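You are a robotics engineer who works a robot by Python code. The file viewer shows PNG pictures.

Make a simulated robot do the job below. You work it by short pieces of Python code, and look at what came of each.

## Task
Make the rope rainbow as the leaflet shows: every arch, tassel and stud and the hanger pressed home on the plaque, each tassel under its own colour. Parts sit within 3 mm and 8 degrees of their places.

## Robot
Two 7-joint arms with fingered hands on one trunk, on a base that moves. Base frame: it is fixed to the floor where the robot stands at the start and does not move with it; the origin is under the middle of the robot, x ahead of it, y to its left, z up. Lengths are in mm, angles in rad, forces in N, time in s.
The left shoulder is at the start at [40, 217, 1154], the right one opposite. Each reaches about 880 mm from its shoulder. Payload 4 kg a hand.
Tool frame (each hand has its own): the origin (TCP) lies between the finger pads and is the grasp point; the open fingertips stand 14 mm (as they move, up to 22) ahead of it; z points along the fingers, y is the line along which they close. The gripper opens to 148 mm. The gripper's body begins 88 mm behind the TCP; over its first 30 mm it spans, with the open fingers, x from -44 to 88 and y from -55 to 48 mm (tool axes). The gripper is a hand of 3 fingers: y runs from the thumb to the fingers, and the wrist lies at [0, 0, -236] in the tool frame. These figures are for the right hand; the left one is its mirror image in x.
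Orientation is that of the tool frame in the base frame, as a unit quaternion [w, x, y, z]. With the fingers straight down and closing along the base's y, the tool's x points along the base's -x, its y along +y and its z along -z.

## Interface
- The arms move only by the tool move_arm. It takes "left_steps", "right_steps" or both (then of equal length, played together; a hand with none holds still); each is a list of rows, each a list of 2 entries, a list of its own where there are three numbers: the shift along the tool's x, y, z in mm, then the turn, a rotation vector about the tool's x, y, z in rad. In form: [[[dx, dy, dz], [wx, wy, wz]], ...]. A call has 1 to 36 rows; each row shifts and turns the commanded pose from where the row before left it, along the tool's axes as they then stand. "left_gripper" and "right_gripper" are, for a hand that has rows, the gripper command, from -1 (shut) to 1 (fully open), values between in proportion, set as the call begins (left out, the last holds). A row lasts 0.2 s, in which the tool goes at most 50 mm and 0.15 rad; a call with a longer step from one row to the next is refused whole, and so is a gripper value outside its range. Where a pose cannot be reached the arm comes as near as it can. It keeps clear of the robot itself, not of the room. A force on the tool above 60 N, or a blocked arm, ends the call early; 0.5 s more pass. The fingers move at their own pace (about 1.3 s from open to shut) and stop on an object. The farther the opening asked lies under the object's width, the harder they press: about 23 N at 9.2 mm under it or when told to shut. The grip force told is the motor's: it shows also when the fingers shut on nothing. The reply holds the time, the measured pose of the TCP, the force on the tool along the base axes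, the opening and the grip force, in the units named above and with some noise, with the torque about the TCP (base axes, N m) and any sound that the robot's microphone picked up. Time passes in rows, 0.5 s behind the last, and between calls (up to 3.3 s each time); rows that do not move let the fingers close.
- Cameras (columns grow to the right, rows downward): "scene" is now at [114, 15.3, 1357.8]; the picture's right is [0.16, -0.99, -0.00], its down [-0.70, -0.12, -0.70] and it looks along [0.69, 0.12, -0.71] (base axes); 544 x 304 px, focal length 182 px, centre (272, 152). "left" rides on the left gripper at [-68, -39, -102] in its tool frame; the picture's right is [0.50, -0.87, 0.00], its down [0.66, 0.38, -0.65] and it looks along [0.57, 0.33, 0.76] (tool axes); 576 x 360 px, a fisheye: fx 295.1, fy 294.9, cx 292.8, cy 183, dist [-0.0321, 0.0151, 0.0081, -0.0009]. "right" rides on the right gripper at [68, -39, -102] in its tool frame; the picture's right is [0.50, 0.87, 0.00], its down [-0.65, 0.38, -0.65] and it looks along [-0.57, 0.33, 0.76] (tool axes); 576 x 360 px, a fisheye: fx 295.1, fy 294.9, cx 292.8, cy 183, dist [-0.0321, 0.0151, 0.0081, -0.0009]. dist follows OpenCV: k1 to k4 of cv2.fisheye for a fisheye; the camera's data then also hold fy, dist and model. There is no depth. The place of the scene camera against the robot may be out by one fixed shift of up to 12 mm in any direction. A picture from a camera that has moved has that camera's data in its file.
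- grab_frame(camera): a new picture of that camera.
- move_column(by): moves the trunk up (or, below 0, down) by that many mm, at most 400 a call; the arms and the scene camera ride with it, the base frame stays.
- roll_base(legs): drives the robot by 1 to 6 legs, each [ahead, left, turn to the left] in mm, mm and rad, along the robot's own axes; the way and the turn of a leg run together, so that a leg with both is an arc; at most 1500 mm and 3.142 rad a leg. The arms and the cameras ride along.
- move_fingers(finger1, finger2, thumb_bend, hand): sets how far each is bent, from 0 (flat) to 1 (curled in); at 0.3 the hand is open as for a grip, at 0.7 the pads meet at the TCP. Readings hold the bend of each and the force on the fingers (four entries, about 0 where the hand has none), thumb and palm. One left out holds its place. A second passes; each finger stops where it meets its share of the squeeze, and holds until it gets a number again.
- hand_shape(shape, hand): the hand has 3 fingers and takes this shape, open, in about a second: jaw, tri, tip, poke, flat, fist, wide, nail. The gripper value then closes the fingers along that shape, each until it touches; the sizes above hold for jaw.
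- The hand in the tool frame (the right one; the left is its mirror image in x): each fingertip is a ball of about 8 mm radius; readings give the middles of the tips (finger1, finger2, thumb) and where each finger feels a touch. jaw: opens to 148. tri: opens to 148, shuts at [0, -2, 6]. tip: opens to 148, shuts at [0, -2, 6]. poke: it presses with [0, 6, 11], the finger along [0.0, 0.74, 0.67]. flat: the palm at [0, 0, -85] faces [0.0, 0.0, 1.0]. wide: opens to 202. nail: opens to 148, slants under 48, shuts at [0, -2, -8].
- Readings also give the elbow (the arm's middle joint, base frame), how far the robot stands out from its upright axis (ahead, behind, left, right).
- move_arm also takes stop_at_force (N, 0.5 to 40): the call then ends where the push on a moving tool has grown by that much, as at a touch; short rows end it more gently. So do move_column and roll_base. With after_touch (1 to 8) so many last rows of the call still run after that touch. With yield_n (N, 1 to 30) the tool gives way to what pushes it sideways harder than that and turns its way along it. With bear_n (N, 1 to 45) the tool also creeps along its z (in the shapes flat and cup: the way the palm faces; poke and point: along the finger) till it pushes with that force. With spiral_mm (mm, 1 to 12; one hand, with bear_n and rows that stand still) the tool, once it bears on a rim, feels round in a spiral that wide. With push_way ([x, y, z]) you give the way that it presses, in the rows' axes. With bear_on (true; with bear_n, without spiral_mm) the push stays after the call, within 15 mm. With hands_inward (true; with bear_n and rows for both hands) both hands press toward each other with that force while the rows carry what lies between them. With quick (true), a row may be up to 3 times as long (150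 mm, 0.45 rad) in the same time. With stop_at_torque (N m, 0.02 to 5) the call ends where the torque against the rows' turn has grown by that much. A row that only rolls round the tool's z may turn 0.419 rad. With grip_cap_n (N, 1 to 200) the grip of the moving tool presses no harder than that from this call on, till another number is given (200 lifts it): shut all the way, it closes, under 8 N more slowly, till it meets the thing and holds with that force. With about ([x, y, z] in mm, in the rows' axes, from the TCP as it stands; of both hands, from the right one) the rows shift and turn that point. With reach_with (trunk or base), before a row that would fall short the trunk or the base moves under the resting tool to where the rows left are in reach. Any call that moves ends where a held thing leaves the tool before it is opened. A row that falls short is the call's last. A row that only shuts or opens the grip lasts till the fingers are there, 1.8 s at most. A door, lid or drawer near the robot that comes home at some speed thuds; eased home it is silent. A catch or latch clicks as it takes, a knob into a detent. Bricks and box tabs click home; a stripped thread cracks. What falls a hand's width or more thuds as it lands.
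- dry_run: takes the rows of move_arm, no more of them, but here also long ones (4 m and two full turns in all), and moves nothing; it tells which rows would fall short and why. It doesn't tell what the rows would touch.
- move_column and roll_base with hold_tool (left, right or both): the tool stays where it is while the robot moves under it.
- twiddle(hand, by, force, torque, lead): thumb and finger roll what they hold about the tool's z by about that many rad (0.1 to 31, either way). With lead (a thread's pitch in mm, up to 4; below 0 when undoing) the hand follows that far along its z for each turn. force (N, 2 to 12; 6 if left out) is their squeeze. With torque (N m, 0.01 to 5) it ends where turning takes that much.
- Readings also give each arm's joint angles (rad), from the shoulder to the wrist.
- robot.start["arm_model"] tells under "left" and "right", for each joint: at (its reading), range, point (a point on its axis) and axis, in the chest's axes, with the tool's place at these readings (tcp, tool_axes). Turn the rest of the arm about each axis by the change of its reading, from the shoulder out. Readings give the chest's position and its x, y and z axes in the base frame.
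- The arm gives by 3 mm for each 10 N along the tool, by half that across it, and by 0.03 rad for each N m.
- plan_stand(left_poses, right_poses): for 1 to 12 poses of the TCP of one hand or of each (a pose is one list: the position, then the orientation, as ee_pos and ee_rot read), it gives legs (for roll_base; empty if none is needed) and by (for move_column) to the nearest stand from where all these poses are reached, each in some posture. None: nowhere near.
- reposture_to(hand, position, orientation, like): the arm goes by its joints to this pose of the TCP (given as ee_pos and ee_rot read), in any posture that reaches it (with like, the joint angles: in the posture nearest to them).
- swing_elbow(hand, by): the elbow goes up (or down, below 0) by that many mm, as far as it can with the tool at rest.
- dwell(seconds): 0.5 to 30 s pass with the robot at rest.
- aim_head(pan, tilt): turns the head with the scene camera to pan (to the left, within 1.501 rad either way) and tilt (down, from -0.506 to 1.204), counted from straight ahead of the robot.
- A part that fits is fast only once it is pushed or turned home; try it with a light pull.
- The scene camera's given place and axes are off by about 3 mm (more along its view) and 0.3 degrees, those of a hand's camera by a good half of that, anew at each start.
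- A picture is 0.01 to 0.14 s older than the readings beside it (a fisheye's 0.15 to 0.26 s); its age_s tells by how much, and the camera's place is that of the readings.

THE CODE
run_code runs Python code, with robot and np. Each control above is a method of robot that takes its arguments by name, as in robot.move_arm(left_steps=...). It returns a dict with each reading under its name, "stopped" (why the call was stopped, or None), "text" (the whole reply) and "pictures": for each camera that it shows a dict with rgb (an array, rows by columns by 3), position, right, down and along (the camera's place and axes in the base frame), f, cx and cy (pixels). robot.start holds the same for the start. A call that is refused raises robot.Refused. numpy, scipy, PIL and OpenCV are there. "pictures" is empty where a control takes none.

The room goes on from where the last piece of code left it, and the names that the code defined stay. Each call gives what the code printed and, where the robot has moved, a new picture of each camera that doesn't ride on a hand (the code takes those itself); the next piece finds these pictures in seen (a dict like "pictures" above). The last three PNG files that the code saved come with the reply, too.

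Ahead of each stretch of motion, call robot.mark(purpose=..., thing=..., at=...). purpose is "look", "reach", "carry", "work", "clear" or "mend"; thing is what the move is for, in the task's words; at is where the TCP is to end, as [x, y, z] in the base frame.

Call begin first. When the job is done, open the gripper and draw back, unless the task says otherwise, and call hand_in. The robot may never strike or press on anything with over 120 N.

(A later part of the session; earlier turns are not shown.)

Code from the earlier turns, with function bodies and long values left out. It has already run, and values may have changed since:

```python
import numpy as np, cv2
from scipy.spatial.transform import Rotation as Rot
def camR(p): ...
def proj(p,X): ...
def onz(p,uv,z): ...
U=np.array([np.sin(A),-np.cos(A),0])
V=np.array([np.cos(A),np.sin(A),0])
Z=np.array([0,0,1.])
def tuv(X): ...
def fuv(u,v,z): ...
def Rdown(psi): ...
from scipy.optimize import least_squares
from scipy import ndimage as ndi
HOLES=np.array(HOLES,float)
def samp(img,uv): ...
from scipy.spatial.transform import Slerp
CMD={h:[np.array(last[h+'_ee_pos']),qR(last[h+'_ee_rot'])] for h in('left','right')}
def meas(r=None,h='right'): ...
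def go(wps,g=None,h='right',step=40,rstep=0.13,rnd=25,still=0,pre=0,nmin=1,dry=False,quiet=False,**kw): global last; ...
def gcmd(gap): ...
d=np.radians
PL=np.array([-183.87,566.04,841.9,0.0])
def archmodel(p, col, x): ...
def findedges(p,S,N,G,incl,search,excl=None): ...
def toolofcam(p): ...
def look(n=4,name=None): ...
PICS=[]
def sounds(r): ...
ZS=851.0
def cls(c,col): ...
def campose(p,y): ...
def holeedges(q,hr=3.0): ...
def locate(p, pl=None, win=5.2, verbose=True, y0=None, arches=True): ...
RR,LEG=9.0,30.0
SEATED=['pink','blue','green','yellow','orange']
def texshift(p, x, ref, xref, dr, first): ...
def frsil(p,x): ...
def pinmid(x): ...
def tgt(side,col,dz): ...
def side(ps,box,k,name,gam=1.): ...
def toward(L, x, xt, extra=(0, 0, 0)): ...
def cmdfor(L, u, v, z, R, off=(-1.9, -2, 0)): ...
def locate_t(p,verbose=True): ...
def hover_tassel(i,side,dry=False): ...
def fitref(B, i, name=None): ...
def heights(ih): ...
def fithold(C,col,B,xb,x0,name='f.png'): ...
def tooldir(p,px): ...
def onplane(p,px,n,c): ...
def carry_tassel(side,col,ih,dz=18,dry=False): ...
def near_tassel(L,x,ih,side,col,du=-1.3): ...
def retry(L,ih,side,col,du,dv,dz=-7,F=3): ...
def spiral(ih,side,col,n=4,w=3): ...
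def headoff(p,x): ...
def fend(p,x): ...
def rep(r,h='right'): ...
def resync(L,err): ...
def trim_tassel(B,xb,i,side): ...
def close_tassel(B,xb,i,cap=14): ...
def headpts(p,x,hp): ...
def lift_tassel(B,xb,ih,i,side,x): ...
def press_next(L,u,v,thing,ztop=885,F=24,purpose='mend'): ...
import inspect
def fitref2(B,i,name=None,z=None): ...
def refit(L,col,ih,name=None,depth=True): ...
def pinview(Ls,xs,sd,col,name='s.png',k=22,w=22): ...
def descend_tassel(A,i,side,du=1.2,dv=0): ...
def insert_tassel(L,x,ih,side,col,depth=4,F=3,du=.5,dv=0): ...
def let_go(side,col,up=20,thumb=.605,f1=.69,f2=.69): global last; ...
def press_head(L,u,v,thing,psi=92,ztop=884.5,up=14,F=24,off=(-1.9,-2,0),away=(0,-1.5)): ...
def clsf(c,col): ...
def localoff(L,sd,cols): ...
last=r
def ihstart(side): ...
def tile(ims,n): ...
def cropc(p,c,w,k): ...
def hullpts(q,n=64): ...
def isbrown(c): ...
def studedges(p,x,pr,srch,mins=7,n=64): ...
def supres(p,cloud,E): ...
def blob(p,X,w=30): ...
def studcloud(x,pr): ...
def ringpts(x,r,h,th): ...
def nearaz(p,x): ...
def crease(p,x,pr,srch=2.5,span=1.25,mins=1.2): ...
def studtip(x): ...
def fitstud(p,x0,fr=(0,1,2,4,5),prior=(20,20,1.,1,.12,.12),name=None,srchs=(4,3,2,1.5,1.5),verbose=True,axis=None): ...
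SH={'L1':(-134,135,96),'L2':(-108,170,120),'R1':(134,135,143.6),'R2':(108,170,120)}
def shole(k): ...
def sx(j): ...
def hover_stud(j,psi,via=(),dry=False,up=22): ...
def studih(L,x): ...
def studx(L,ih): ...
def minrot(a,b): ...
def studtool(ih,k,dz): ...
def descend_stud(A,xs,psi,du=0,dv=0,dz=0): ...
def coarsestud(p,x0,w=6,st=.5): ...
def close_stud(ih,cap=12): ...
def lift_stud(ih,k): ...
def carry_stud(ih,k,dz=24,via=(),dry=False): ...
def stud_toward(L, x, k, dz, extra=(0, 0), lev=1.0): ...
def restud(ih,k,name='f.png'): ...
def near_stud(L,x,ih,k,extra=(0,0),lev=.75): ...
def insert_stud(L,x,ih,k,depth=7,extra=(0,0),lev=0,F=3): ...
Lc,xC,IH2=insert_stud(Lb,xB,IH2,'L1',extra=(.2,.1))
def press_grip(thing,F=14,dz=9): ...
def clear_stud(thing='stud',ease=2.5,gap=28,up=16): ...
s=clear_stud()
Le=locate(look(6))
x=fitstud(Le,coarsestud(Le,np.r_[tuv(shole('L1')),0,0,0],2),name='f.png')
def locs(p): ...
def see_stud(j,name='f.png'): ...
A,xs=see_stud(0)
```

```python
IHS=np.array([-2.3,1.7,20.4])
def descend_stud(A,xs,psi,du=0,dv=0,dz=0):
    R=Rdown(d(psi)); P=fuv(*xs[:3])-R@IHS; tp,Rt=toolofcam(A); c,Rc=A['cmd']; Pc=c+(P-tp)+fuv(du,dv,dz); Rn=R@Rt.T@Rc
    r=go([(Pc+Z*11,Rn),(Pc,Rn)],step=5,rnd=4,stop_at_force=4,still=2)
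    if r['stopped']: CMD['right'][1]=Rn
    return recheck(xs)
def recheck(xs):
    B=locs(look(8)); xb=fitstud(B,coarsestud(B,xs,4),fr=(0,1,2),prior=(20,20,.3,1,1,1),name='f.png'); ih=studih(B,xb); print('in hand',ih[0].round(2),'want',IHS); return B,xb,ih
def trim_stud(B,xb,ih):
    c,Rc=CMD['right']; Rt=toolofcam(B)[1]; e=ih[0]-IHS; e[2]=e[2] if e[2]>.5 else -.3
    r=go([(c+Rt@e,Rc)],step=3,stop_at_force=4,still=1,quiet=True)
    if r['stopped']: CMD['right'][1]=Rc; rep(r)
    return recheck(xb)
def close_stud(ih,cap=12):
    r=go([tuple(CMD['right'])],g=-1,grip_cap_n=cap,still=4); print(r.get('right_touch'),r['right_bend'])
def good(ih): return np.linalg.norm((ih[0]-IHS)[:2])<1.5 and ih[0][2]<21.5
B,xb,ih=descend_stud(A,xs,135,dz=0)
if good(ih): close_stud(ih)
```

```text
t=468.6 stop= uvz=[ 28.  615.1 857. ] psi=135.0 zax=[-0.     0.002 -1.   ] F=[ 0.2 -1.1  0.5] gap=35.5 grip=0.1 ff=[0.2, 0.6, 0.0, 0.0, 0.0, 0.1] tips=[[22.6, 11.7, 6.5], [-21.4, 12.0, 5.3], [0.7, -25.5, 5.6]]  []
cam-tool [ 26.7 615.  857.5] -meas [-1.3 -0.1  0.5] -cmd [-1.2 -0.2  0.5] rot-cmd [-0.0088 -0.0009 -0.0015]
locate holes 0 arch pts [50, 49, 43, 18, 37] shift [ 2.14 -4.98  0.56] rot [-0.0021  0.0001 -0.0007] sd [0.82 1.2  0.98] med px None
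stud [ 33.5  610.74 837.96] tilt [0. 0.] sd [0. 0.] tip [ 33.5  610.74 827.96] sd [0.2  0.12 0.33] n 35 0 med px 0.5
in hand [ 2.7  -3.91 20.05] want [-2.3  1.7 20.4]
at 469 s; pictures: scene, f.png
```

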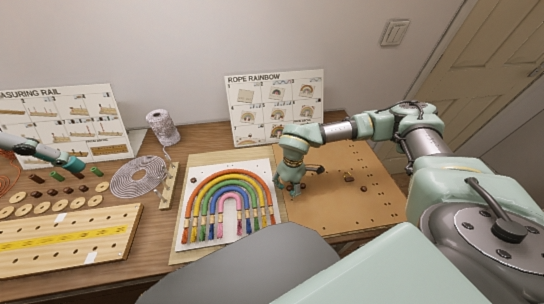

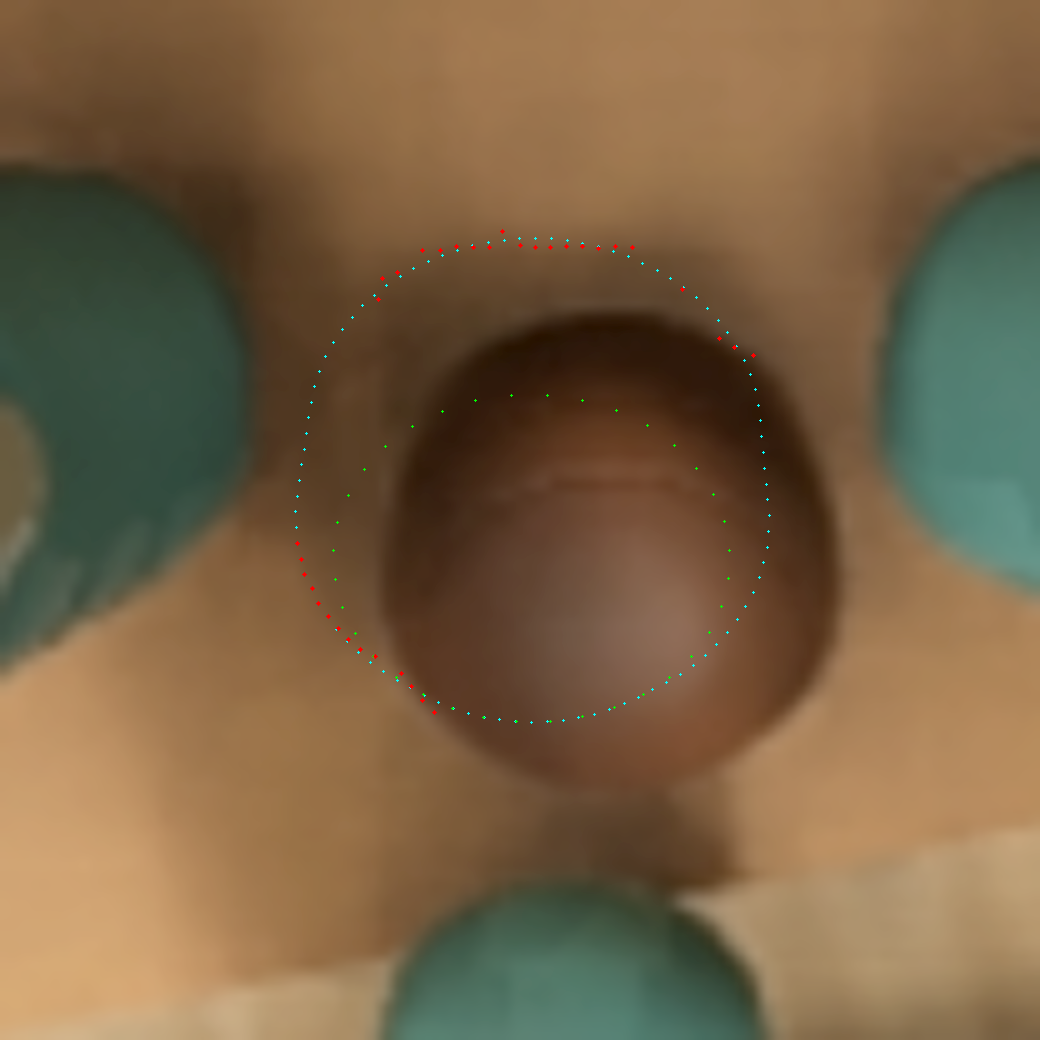

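```python
def recheck(xs=None,p=None):
    B=p or look(8); x0=studx(B,(IHS,np.array([0,0,-1.]))); x0[4:]=0
    xb=fitstud(B,coarsestud(B,x0,6),fr=(0,1,2),prior=(20,20,1.0,1,1,1),name='f.png'); ih=studih(B,xb); print('in hand',ih[0].round(2),'want',IHS); return B,xb,ih
B,xb,ih=recheck(p=PICS[-1])
if good(ih): close_stud(ih)
```

```text
stud [ 26.29 613.45 837.14] tilt [0. 0.] sd [0. 0.] tip [ 26.29 613.45 827.14] sd [0.18 0.06 0.26] n 91 0 med px 0.23
in hand [ 0.87  1.42 20.34] want [-2.3  1.7 20.4]
at 469 s; pictures: f.png
```

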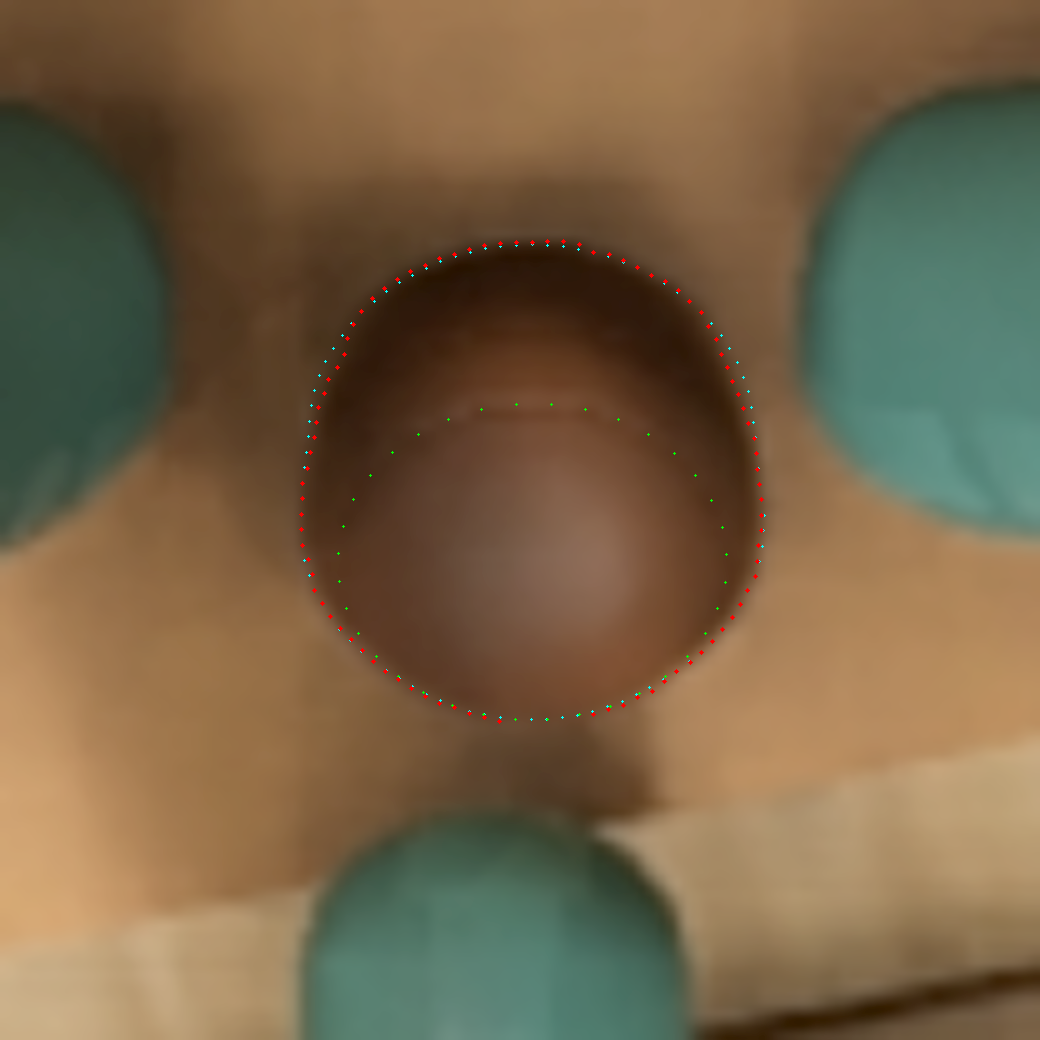

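```python
B,xb,ih=trim_stud(B,xb,ih)
if good(ih): close_stud(ih)
```

```text
cam-tool [ 29.5 613.5 859.2] -meas [-0.6  1.5  0.6] -cmd [-0.8  0.4  1.9] rot-cmd [-0.0101 -0.0006 -0.0034]
stud [ 26.82 614.28 839.05] tilt [0. 0.] sd [0. 0.] tip [ 26.82 614.28 829.05] sd [0.17 0.06 0.25] n 86 0 med px 0.17
in hand [-2.39  1.35 20.14] want [-2.3  1.7 20.4]
t=472.5 stop= uvz=[ 30.  612.  858.3] psi=135.0 zax=[-0.     0.002 -1.   ] F=[-0.2 -0.6  0.5] gap=19.7 grip=11.7 ff=[8.8, 10.2, 0.1, 0.0, 8.4, 0.0] tips=[[14.3, 9.3, 5.6], [-12.7, 6.9, 4.5], [-0.5, -15.6, 5.1]]  []
[[9.8, 5.8, 4.8], [-7.6, 4.9, 6.0], [0.0, -11.0, 4.6]] [0.66, 0.67, 0.64]
at 473 s; pictures: scene, f.png
```

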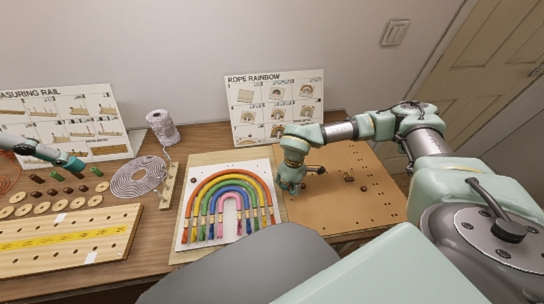

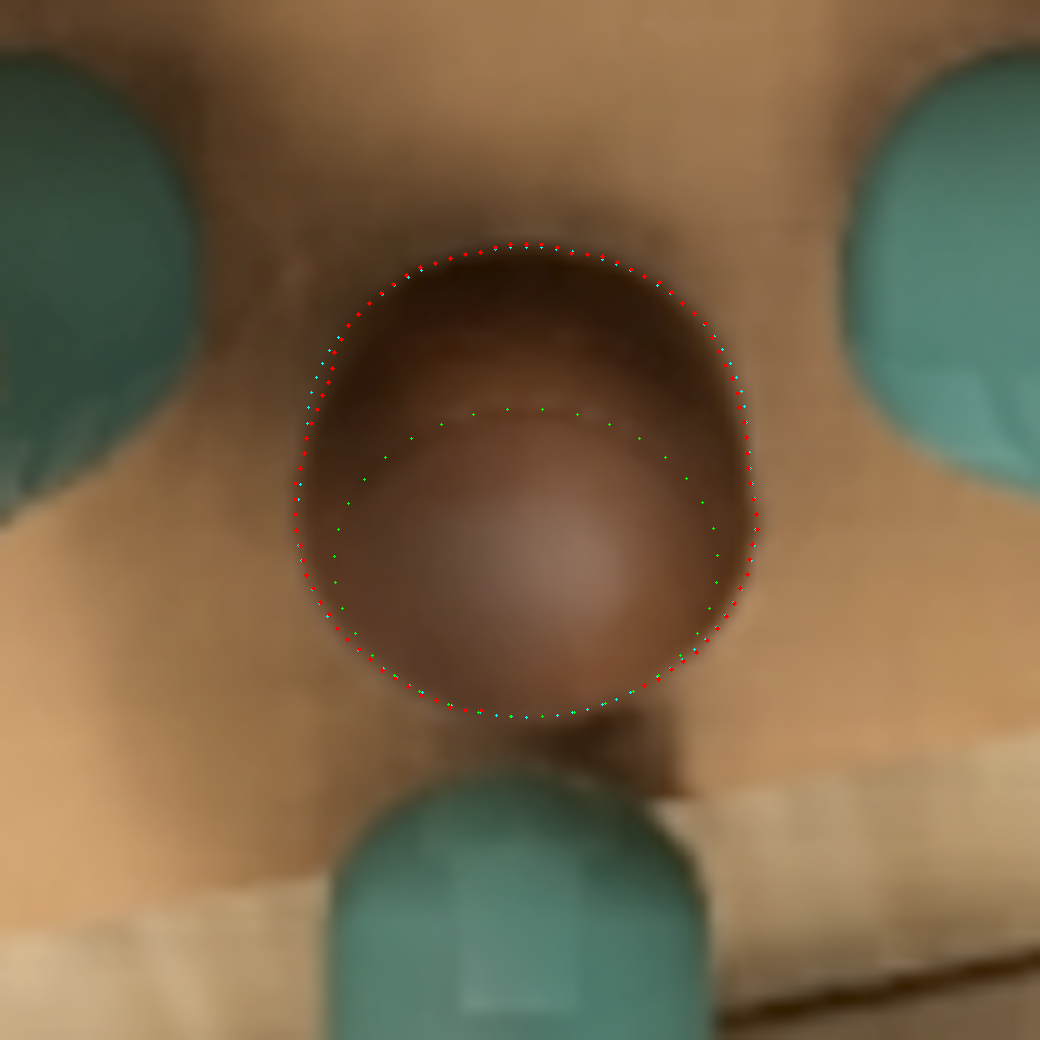

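```python
print(type(HOLES),np.array(HOLES).shape); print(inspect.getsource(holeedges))
HOLES_ALL=np.array(HOLES).copy()
def sethole(ks): 
    global HOLES
    HOLES=np.array([h for h in HOLES_ALL if h[1]>100 and not any(abs(h[0]-SH[k][0])<2 and abs(h[1]-SH[k][1])<2 for k in ks)])
sethole(['L1']); print(HOLES)
IH=(np.array([-2.3,1.7,20.2]),np.array([0,0,-1.]))
def carry_stud(ih,k,dz=25,via=(),dry=False):
    P,R=studtool(ih,k,dz); c,Rc=CMD['right']; sl=Slerp([0,1],Rot.from_matrix([Rc,R]))
    W=[(c+Z*25,Rc)]+[(fuv(*v[:3]),sl(v[3]).as_matrix()) for v in via]+[(P+Z*15,R),(P,R)]
    if dry: return go(W,dry=True)
    r=go(W,step=38,rnd=22,still=3)
    L=locate(look(8,'a.png')); x=fitstud(L,coarsestud(L,studx(L,ih),3),prior=(20,20,.3,1,.04,.04),name='f.png'); ih=studih(L,x); print('in hand',ih[0].round(2),np.degrees(ih[1][:2]).round(1),'off',tuv(studtip(x)-shole(k)).round(2)); return L,x,ih
def restud(ih,k,name='f.png'):
    L=locate(look(8)); x=fitstud(L,studx(L,ih),prior=(3,3,.15,1,.012,.012),name=name); ih=studih(L,x); print('in hand',ih[0].round(2),np.degrees(ih[1][:2]).round(1),'off',tuv(studtip(x)-shole(k)).round(2)); return L,x,ih
r=lift_stud(IH,'L2')
if not r['stopped'] and r['right_finger_gap']>16: La,xA,IH2=carry_stud(IH,'L2',via=[(-140,680,915,.5)])
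```

```text
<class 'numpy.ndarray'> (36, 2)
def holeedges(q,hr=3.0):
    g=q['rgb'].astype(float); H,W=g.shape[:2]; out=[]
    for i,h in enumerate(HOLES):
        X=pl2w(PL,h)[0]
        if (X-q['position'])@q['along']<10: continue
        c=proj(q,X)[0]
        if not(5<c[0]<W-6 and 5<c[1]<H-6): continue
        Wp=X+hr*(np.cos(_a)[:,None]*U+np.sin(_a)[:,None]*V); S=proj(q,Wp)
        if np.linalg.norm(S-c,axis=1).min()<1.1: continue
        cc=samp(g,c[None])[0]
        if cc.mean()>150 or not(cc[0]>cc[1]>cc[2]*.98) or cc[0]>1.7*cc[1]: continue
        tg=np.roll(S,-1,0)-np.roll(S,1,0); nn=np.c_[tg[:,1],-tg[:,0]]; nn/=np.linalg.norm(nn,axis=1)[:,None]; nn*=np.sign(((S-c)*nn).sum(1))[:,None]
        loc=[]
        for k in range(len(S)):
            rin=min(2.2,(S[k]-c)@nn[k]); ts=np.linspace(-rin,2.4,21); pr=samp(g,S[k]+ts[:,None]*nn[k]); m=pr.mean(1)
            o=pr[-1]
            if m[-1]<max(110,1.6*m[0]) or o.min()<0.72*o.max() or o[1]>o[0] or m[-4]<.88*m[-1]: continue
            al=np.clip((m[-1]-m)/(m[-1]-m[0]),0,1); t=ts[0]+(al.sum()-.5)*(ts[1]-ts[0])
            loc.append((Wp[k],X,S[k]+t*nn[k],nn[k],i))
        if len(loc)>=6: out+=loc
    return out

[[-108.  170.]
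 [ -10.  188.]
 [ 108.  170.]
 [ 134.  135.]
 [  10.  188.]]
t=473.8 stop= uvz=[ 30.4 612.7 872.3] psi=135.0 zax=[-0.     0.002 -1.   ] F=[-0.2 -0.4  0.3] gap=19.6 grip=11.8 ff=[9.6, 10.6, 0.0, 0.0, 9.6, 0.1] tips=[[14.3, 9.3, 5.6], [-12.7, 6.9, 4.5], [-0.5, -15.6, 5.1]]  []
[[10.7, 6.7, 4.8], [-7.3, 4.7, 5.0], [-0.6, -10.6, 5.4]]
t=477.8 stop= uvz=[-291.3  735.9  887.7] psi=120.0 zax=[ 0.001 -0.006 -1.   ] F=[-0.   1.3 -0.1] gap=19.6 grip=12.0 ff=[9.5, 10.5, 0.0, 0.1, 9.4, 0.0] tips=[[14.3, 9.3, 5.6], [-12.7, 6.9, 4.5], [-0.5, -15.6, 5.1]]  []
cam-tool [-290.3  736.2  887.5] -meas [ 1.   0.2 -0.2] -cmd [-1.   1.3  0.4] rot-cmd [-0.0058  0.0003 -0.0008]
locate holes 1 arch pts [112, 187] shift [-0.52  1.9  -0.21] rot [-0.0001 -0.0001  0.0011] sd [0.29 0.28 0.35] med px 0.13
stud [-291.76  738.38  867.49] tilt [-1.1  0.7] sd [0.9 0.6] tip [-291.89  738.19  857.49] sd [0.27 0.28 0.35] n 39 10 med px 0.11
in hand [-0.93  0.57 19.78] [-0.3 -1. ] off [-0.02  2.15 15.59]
at 478 s; pictures: scene, a.png, f.png
```

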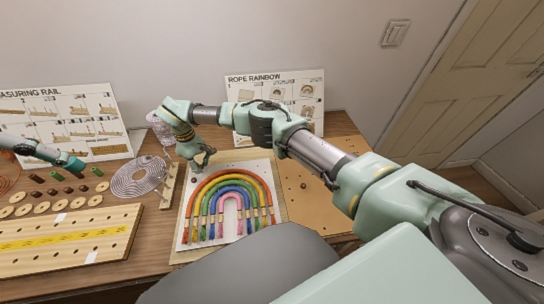

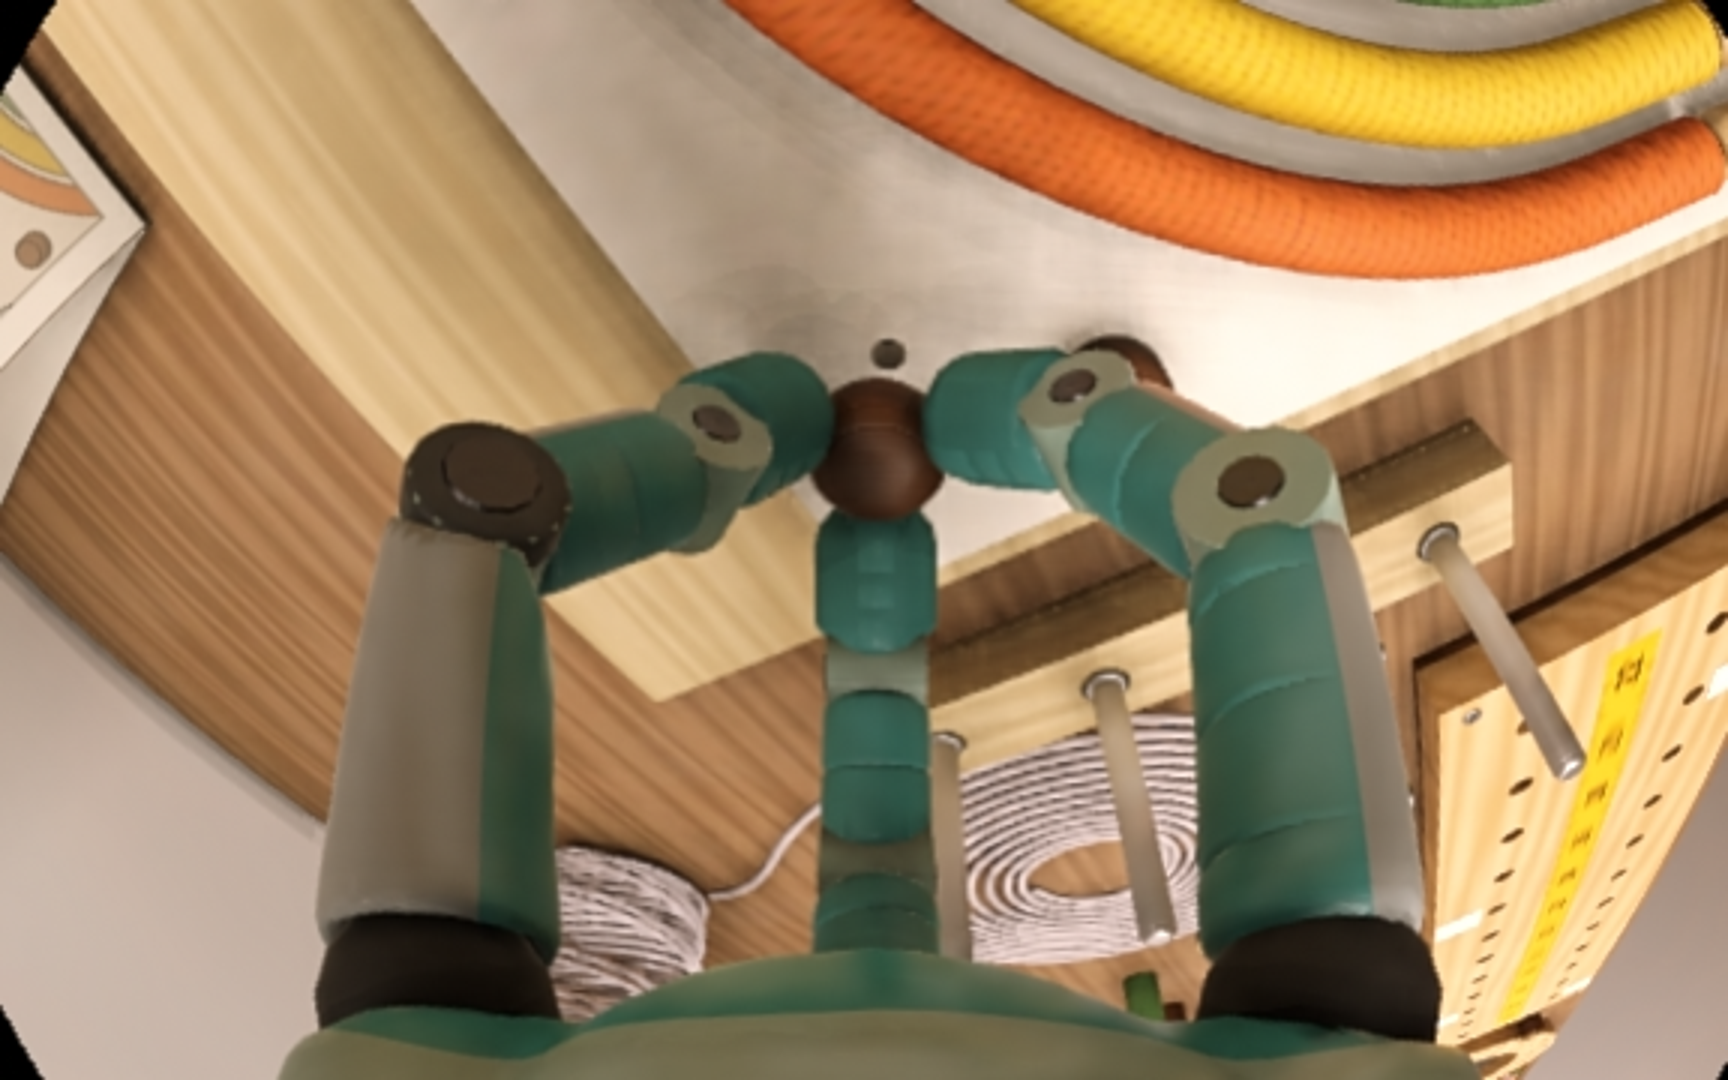

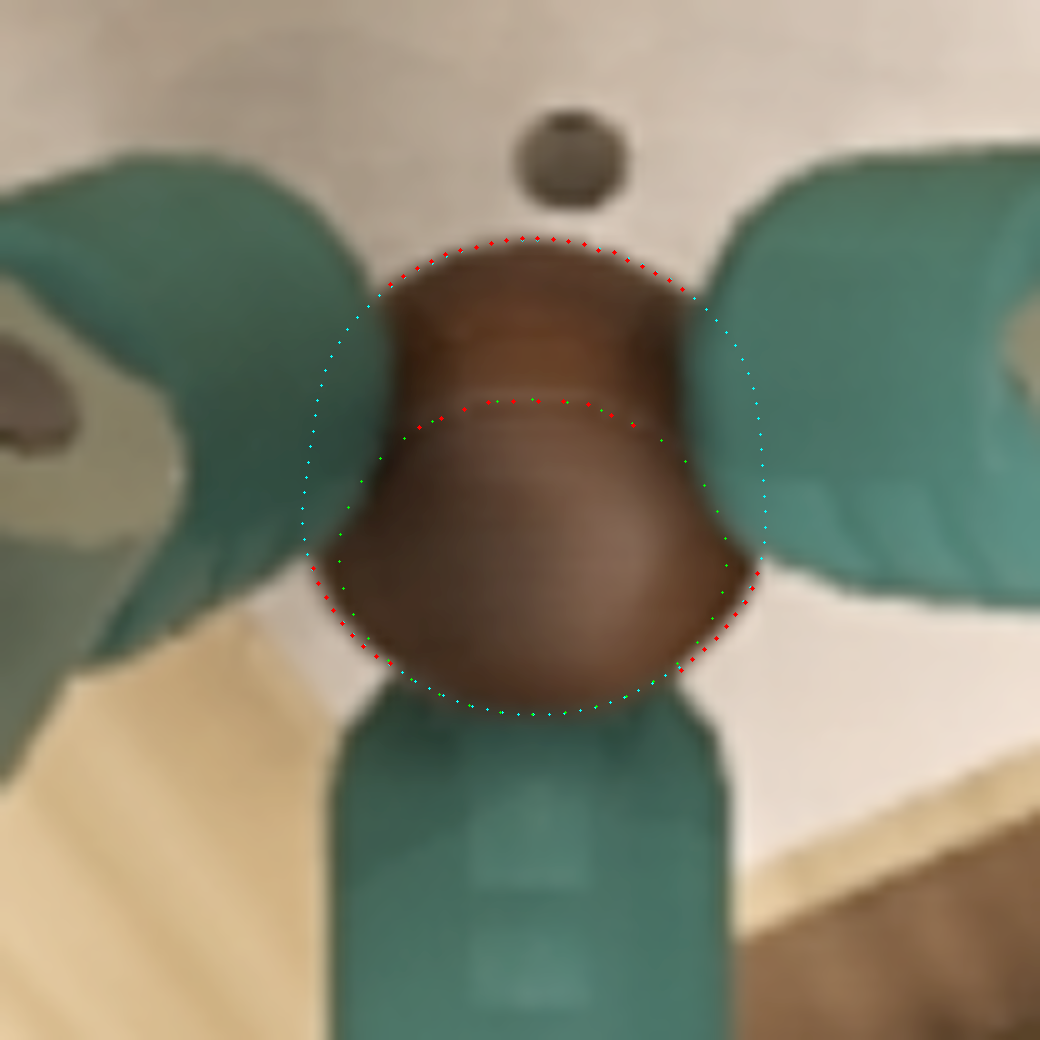

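```python
EDG={'far':[769.,0.],'left':[-336.,0.],'right':[-32.,0.]}
def edgemodel(nm,e=None):
    a,b=e or EDG[nm]
    if nm=='far': t=np.arange(-330,-36,3.); X=np.array([fuv(u,a+b*(u+184),PL[2]) for u in t]); n=V
    else: t=np.arange(600,764,3.); X=np.array([fuv(a+b*(v-700),v,PL[2]) for v in t]); n=-U if nm=='left' else U
    return t,X,n
def plaqueedges(p,nm,srch):
    t,X,n=edgemodel(nm); S=proj(p,X); T=np.gradient(S,axis=0); N=np.c_[T[:,1],-T[:,0]]; N/=np.linalg.norm(N,axis=1)[:,None]; N*=np.sign(((proj(p,X+n)-S)*N).sum(1))[:,None]
    img=p['rgb'].astype(float); ts=np.arange(-srch-3,srch+3.01,.25); out=[]
    for i in range(len(t)):
        if not(8<S[i,0]<567 and 8<S[i,1]<351) or np.linalg.norm(X[i]-p['position'])>230: continue
        pr=samp(img,S[i]+ts[:,None]*N[i])+5; q=pr[:,2]/pr[:,0]; g=-ndi.gaussian_filter1d(pr[:,2],1.6,order=1)*4; k=12+g[12:-12].argmax()
        if k in(12,len(ts)-13) or g[k]<7: continue
        ci,co=pr[k-10],pr[k+10]
        if not(ci.min()>.76*ci.max() and ci[0]>=ci[1]*1.0 and ci.mean()>110 and co[0]>co[1]>co[2]*1.1 and co[2]/co[0]<ci[2]/ci[0]-.08 and co[0]<1.45*co[1]): continue
        w=np.clip(g[k-5:k+6]-.4*g[k],0,None); out.append((i,S[i]+(ts[k-5:k+6]@w/w.sum())*N[i],N[i]))
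    return tuple(map(np.array,zip(*out))) if out else (np.array([],int),np.zeros((0,2)),np.zeros((0,2)))
def caledge(p,nm,srch=8):
    e=plaqueedges(p,nm,srch)
    if len(e[0])<4: return None
    Q=np.array([tuv(x) for x in onz(p,e[1],PL[2])]); return Q[:,:2]
HOLES=HOLES_ALL
kk=[k for k in range(len(PICS)) if tuv(toolofcam(PICS[k])[0])[1]>690 and tuv(toolofcam(PICS[k])[0])[0]<-250]; print(kk)
for k in kk:
    sethole([] if k==kk[0] else ['L1']); p=locate(PICS[k],verbose=False)
    for nm in ('far','left'):
        Q=caledge(p,nm)
        if Q is not None:
            a,b=(Q[:,0],Q[:,1]) if nm=='far' else (Q[:,1],Q[:,0]); c=np.polyfit(a,b,1); print(k,nm,len(Q),a.min().round(),a.max().round(),'median',np.median(b).round(2),'slope',c[0].round(4),'sd',np.std(b-np.polyval(c,a)).round(2))
sethole(['L1'])
```

```text
[177, 178, 179, 180, 181, 185]
177 far 41 -330.0 -156.0 median 769.14 slope 0.0031 sd 0.93
178 far 47 -330.0 -138.0 median 769.18 slope -0.0009 sd 0.08
179 far 49 -330.0 -144.0 median 769.12 slope 0.0019 sd 0.1
180 far 50 -330.0 -147.0 median 769.16 slope 0.0011 sd 0.1
181 far 48 -330.0 -138.0 median 769.11 slope 0.0014 sd 0.08
185 far 32 -318.0 -192.0 median 769.16 slope 0.0011 sd 0.04
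at 478 s; pictures: none, as the robot has not moved
```

```python
EDG['far']=[769.2,0.001]
print(tuv(onz(La,np.array([1400,378])/3-.5,PL[2])[0]),tuv(onz(La,np.array([1650,258])/3-.5,PL[2])[0]),tuv(onz(La,np.array([1000,556])/3-.5,PL[2])[0]))
EDG['left']=[float(tuv(onz(La,np.array([1400,378])/3-.5,PL[2])[0])[0]),0]
for k in kk:
    sethole([] if k==kk[0] else ['L1']); p=locate(PICS[k],verbose=False); Q=caledge(p,'left',5)
    if Q is not None:
        a,b=Q[:,1],Q[:,0]; c=np.polyfit(a,b,1); print(k,len(Q),a.min().round(),a.max().round(),'median',np.median(b).round(2),'slope',c[0].round(4),'sd',np.std(b-np.polyval(c,a)).round(2))
sethole(['L1'])
```

```text
[-346.9151512   640.58168527  841.9       ] [-345.33235161  564.37785711  841.9       ] [-347.78156346  739.38382161  841.9       ]
177 11 600.0 678.0 median -343.94 slope 0.0028 sd 0.03
179 7 701.0 758.0 median -343.83 slope -0.0039 sd 0.07
185 11 610.0 749.0 median -343.95 slope 0.0007 sd 0.08
at 478 s; pictures: none, as the robot has not moved
```

```python
EDG['left']=[-343.92,0.]; EDG['right']=[-23.85,0.]
def locate2(p,y0=None,verbose=True):
    q0=locate(p,verbose=False,y0=y0); y=np.r_[q0['position']-p['position'],Rot.from_matrix(camR(q0)@camR(p).T).as_rotvec(),0.]
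    for it,srch in enumerate((5,3,2)):
        q=campose(p,y); E=holeedges(q); AE=[]
        for col in SEATED:
            xa=np.array([PL[0],PL[1]+20,ZS,0,0,0,RR,LEG]); e=findedges(q,*archmodel(q,col,xa),lambda c:cls(c,col),min(srch,3))
            if len(e[0]): AE.append((col,xa,e))
        PE=[(edgemodel(nm)[1],plaqueedges(q,nm,srch)) for nm in ('far','left')]; PE=[(X[e[0]],e) for X,e in PE if len(e[0])>2]
        if E: Wp,Xc,uv,nn,ii=map(np.array,zip(*E))
        def res(y):
            q=campose(p,y); out=[y[:3]/3,y[3:6]/.0018,[y[6]/.3]]
            if E: out.append((((proj(q,Wp)-uv)*nn).sum(1)+y[6])/.5)
            for col,xa,e in AE: out.append(((archmodel(q,col,xa)[0][e[0]]-e[1])*e[2]).sum(1)/2.0)
            for X,e in PE: out.append(((proj(q,X)-e[1])*e[2]).sum(1)/.5)
            return np.concatenate(out)
        s=least_squares(res,y,x_scale=[1,1,1,.002,.002,.002,1],loss='soft_l1'); y=s.x
    sd=np.sqrt(np.diag(np.linalg.inv(s.jac.T@s.jac)))
    if verbose: print('locate2 holes',len(set(ii)) if E else 0,'arch',[len(a[2][0]) for a in AE],'edges',[len(e[0]) for X,e in PE],'shift',tuv(y[:3]).round(2),'rot',tuv(y[3:6]).round(4),'sd',sd[:3].round(2))
    return campose(p,y)
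def restud(ih,k,name='f.png'):
    L=locate2(look(8),y0=np.zeros(6)); x=fitstud(L,studx(L,ih),prior=(3,3,.15,1,.012,.012),name=name); ih=studih(L,x); print('in hand',ih[0].round(2),np.degrees(ih[1][:2]).round(1),'off',tuv(studtip(x)-shole(k)).round(2)); return L,x,ih
L2_=locate2(PICS[-1],y0=np.zeros(6)); print(tuv(L2_['position']-La['position']).round(2))
Lb,xB,IH2=near_stud(La,xA,IH2,'L2',extra=(-.7,0),lev=.6)
```

```text
locate2 holes 1 arch [112, 187] edges [32, 38] shift [-0.51  1.9  -0.21] rot [-0.0001 -0.      0.0011] sd [0.27 0.21 0.2 ]
[ 0.02 -0.   -0.  ]
t=479.2 stop= uvz=[-288.7  733.   872. ] psi=119.9 zax=[ 0.012 -0.001 -1.   ] F=[-0.3  0.6  0.5] gap=19.6 grip=12.4 ff=[9.6, 10.5, 0.0, 0.0, 9.5, 0.1] tips=[[14.3, 9.3, 5.6], [-12.7, 6.9, 4.5], [-0.5, -15.6, 5.1]]  []
cam-tool [-289.4  733.7  872.9] -meas [-0.7  0.6  0.9] -cmd [ 0.7  1.3 -1.2] rot-cmd [-0.0097 -0.0045 -0.001 ]
locate2 holes 0 arch [26, 123, 185] edges [28, 36] shift [0.06 0.76 0.29] rot [-0.0007 -0.      0.0016] sd [0.27 0.23 0.17]
stud [-290.23  734.74  853.33] tilt [-0.7  0.1] sd [0.6 0.5] tip [-290.25  734.62  843.33] sd [0.16 0.17 0.14] n 39 9 med px 0.12
in hand [-0.93  0.66 19.79] [-0.3 -1.1] off [ 1.62 -1.42  1.43]
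at 479 s; pictures: scene, f.png
```

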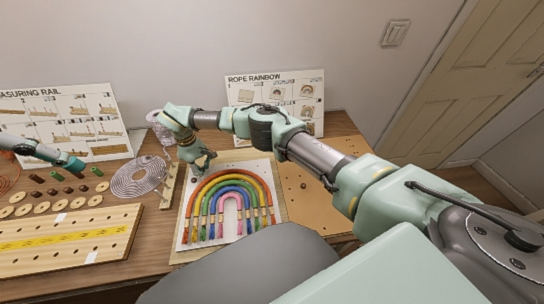

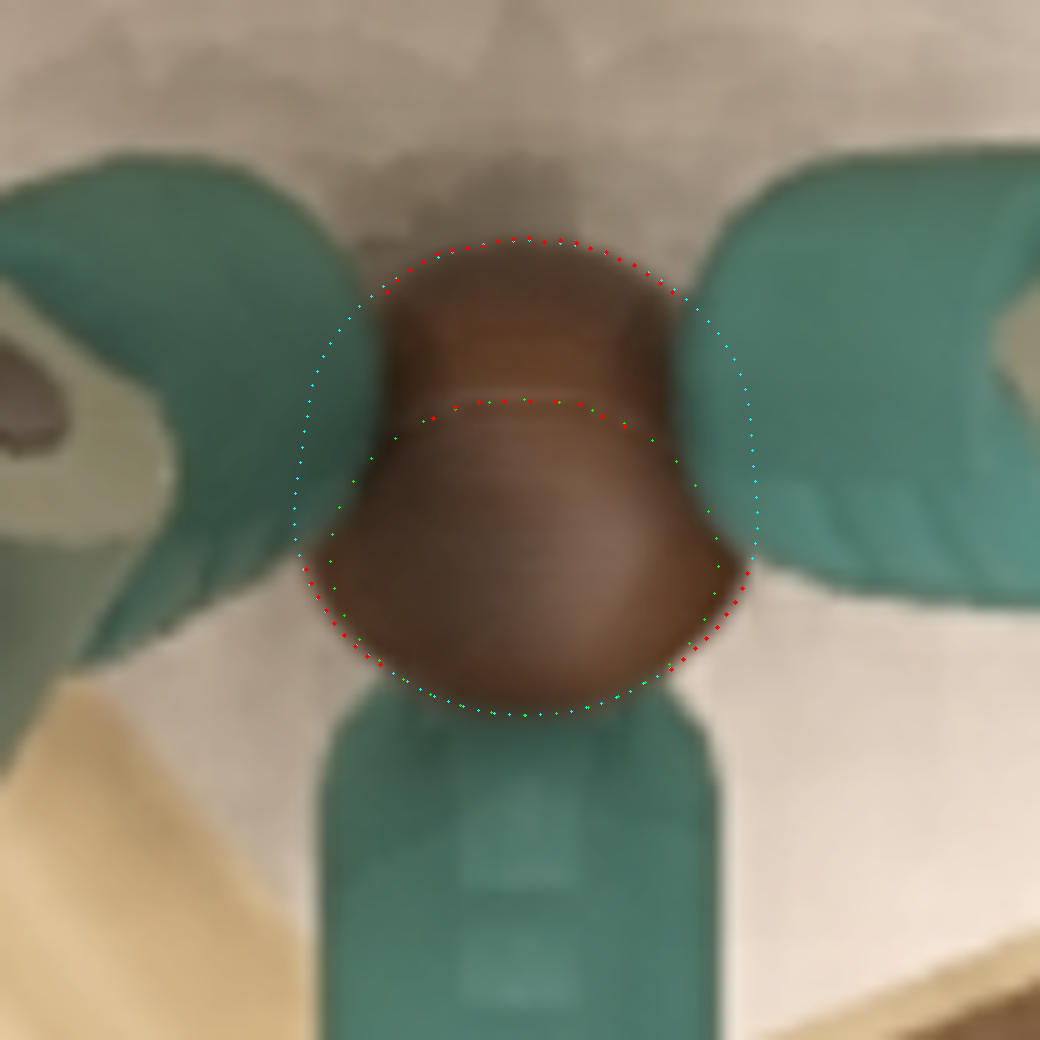

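```python
Lc,xC,IH2=insert_stud(Lb,xB,IH2,'L2',extra=(0,.1))
if not last['stopped'] and tuv(studtip(xC)-shole('L2'))[2]<-5: r=press_grip('stud')
```

```text
t=481.2 stop= uvz=[-291.7  733.2  863.8] psi=119.9 zax=[ 0.01  -0.001 -1.   ] F=[-1.3  1.1  0.7] gap=19.6 grip=12.0 ff=[9.4, 11.0, 0.1, 0.0, 9.1, 0.0] tips=[[14.3, 9.3, 5.6], [-12.7, 6.9, 4.5], [-0.5, -15.6, 5.1]]  []
cam-tool [-291.9  734.1  864.9] -meas [-0.2  0.9  1.1] -cmd [-0.2  0.2 -0.8] rot-cmd [-0.01   -0.0037 -0.0018]
locate2 holes 0 arch [24, 112, 179] edges [26, 38] shift [0.97 1.71 0.23] rot [-0.0007  0.0001  0.0015] sd [0.25 0.22 0.16]
stud [-292.03  736.1   845.24] tilt [-1.   0.5] sd [0.6 0.5] tip [-292.12  735.94  835.24] sd [0.18 0.18 0.16] n 37 10 med px 0.13
in hand [-0.95  0.84 19.87] [-0.3 -1.5] off [-0.25 -0.1  -6.66]
t=482.6 stop= uvz=[-292.9  734.6  859.8] psi=120.0 zax=[ 0.007  0.007 -1.   ] F=[-0.8 -0.6  8.7] gap=19.6 grip=12.1 ff=[13.1, 16.8, 0.1, 0.0, 11.2, 0.1] tips=[[14.3, 9.3, 5.6], [-12.3, 7.2, 4.8], [-0.5, -15.6, 5.1]]  []
at 483 s; pictures: scene, f.png
```

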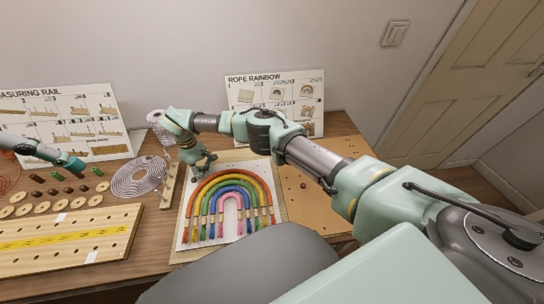

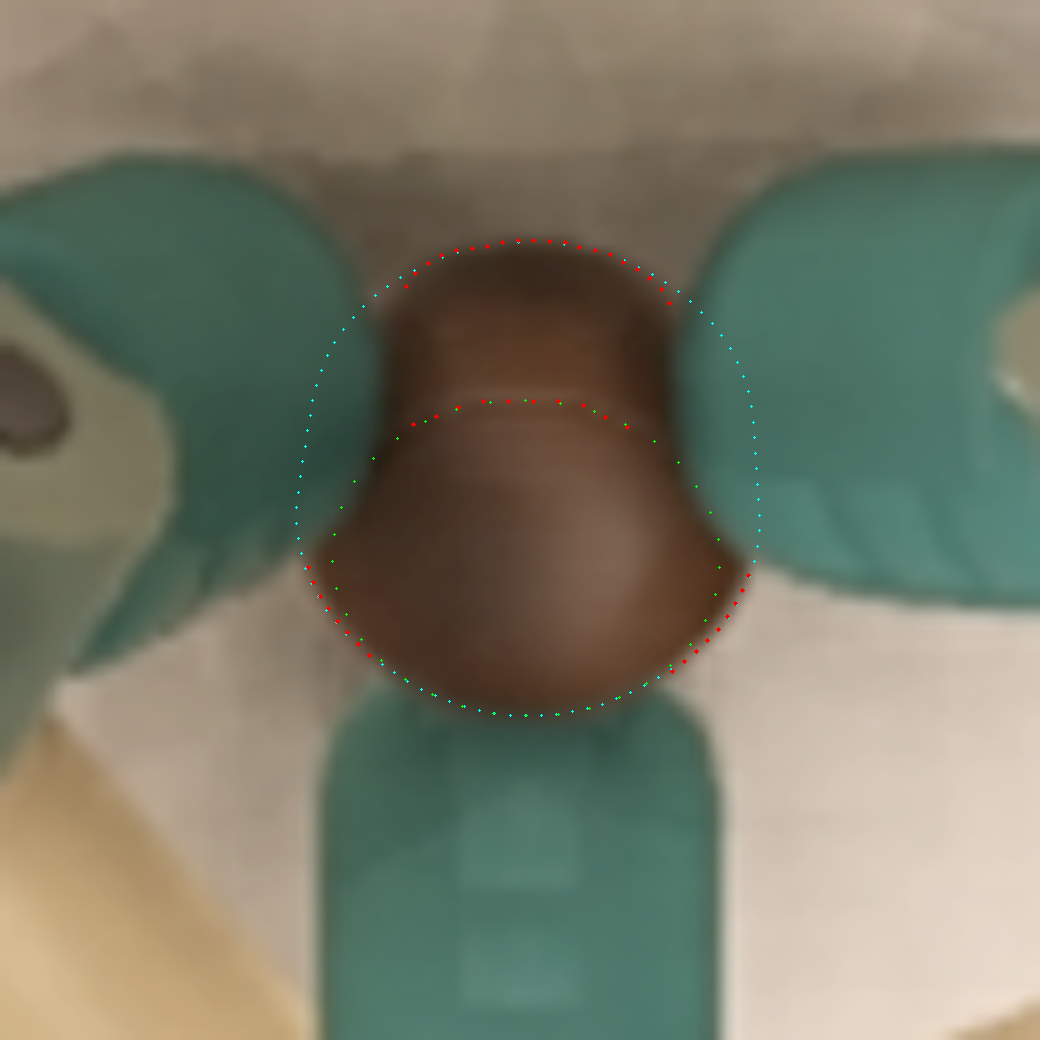

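```python
s=clear_stud(ease=0,up=25); print(s)
Le=locate2(look(6),y0=np.zeros(6)); x=fitstud(Le,coarsestud(Le,np.r_[tuv(shole('L2')),0,0,0],2),name='f.png'); print((x[:3]-tuv(shole('L2'))).round(2))
def press_top(L,u,v,thing,ztop=881.5,F=20,off=(-1.9,.7,0)):
    c,Rp=CMD['right']; P=cmdfor(L,u,v,ztop,Rp,off); robot.mark(purpose='work',thing=thing,at=(P-Z*7).tolist())
    r=go([(P,Rp),(P-Z*20,Rp)],g=-1,grip_cap_n=23,pre=1,step=4.5,rnd=1,stop_at_force=F,quiet=True); CMD['right'][1]=Rp
    print('pressed at',tuv(meas()[0]).round(1),'F',tuv(r['right_contact_force']).round(1),bool(r['stopped']),sounds(r),'t',r['clock']); return r
print(tuv(toolofcam(Le)[0]))
if tuv(toolofcam(Le)[0])[2]>877 and not s: r=press_top(Le,*tuv(shole('L2'))[:2],'stud',ztop=min(881.5,tuv(toolofcam(Le)[0])[2]))
```

```text
t=485.9 stop= uvz=[-291.1  733.5  879.7] psi=120.0 zax=[ 0.008  0.005 -1.   ] F=[-0.6  0.4 -0.1] gap=28.3 grip=0.0 ff=[0.1, 0.0, 0.0, 0.1, 0.0, 0.0] tips=[[18.7, 10.7, 6.0], [-18.2, 11.1, 6.1], [0.5, -21.1, 4.3]]  []
[]
cam-tool [-290.5  735.3  880.2] -meas [0.6 1.8 0.5] -cmd [ 1.2  1.4 -1.5] rot-cmd [-0.0051  0.0017 -0.0005]
locate2 holes 0 arch [17, 121, 187] edges [29, 36] shift [0.55 0.64 0.17] rot [-0.0019 -0.0004  0.0004] sd [0.33 0.24 0.2 ]
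stud [-292.24  736.74  840.7 ] tilt [0.1 1. ] sd [0.6 0.6] tip [-292.41  736.75  830.7 ] sd [0.26 0.18 0.32] n 96 13 med px 0.15
[-0.37  0.7  -1.2 ]
[-289.95657291  735.7010313   880.22726925]
pressed at [-292.3  733.4  874.6] F [ 1.1 -2.4  4.4] True ['heard: snap'] t 488.7
at 489 s; pictures: scene, f.png
```

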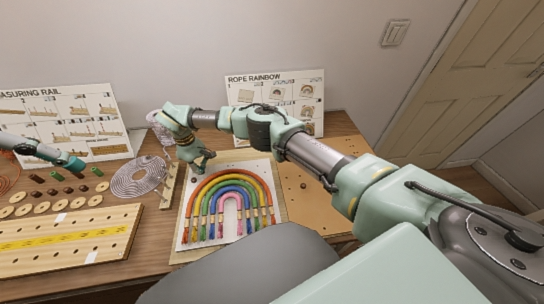

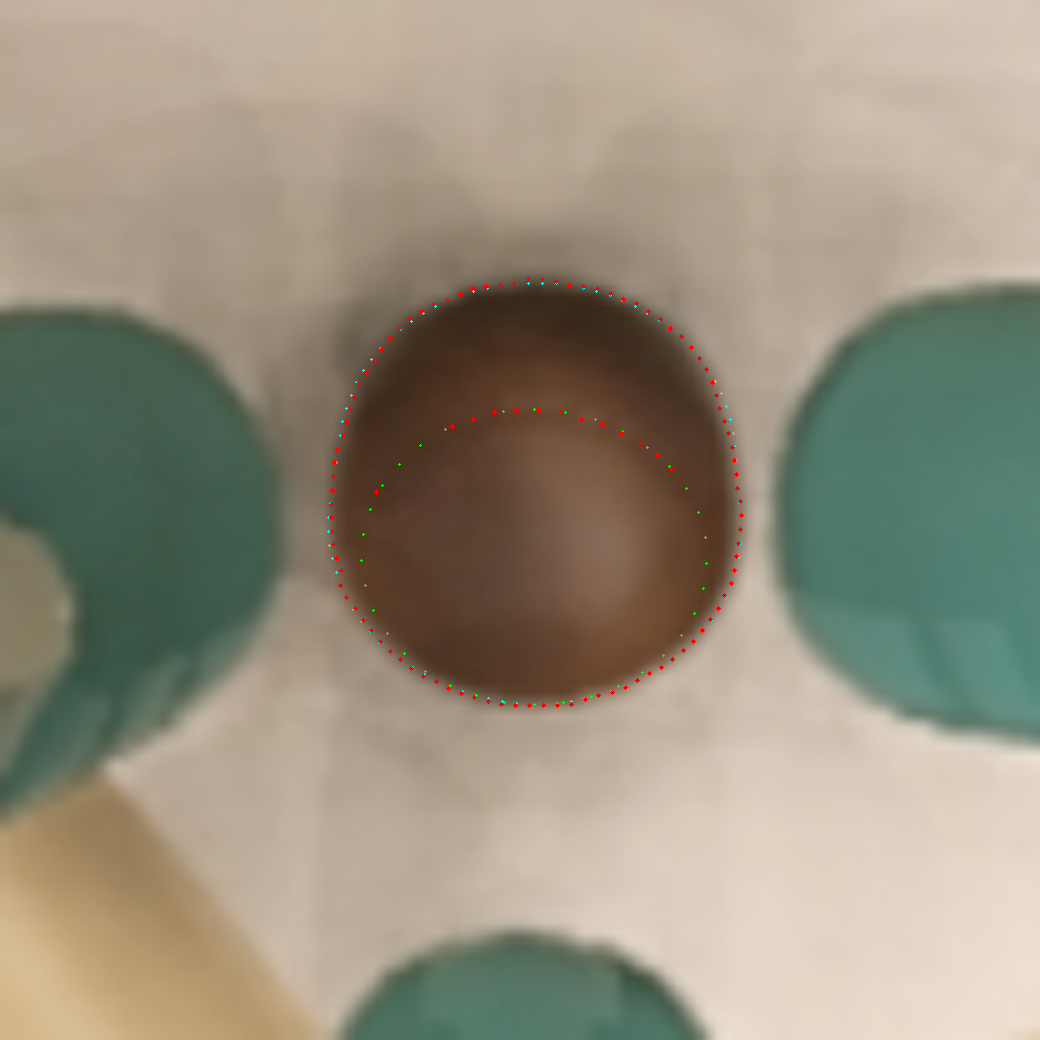

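```python
sethole(['L1','L2'])
def lift_off(thing,up=10):
    c,R=CMD['right']; robot.mark(purpose='clear',thing=thing,at=(c+Z*up).tolist()); r=go([(c+Z*up,R)],step=10,quiet=True); print(sounds(r)); return r
lift_off('stud')
r=hover_stud(2,140,via=[(-120,690,908,.5)],up=14)
p=look(6,'a.png'); x0=sx(2); A=p; xs=fitstud(A,coarsestud(A,x0),fr=(0,1,2),prior=(20,20,1,1,1,1),name='f.png'); print('vs model',(xs[:3]-x0[:3]).round(2))
```

```text
[]
t=493.0 stop= uvz=[ 82.2 614.7 875.2] psi=139.6 zax=[ 0.005 -0.009 -1.   ] F=[ 1.  -0.4 -0.4] gap=34.3 grip=0.0 ff=[0.0, 0.0, 0.1, 0.0, 0.1, 0.0] tips=[[22.3, 11.5, 6.2], [-20.2, 12.2, 6.0], [-0.1, -25.3, 6.2]]  []
cam-tool [ 83.1 614.2 875.3] -meas [ 0.9 -0.5  0.1] -cmd [ 1.8 -1.1 -2.7] rot-cmd [-0.0075 -0.0041 -0.0048]
stud [ 78.35 615.35 837.56] tilt [0. 0.] sd [0. 0.] tip [ 78.35 615.35 827.56] sd [0.19 0.05 0.31] n 96 0 med px 0.19
vs model [-0.16 -0.16 -1.07]
at 493 s; pictures: scene, a.png, f.png
```

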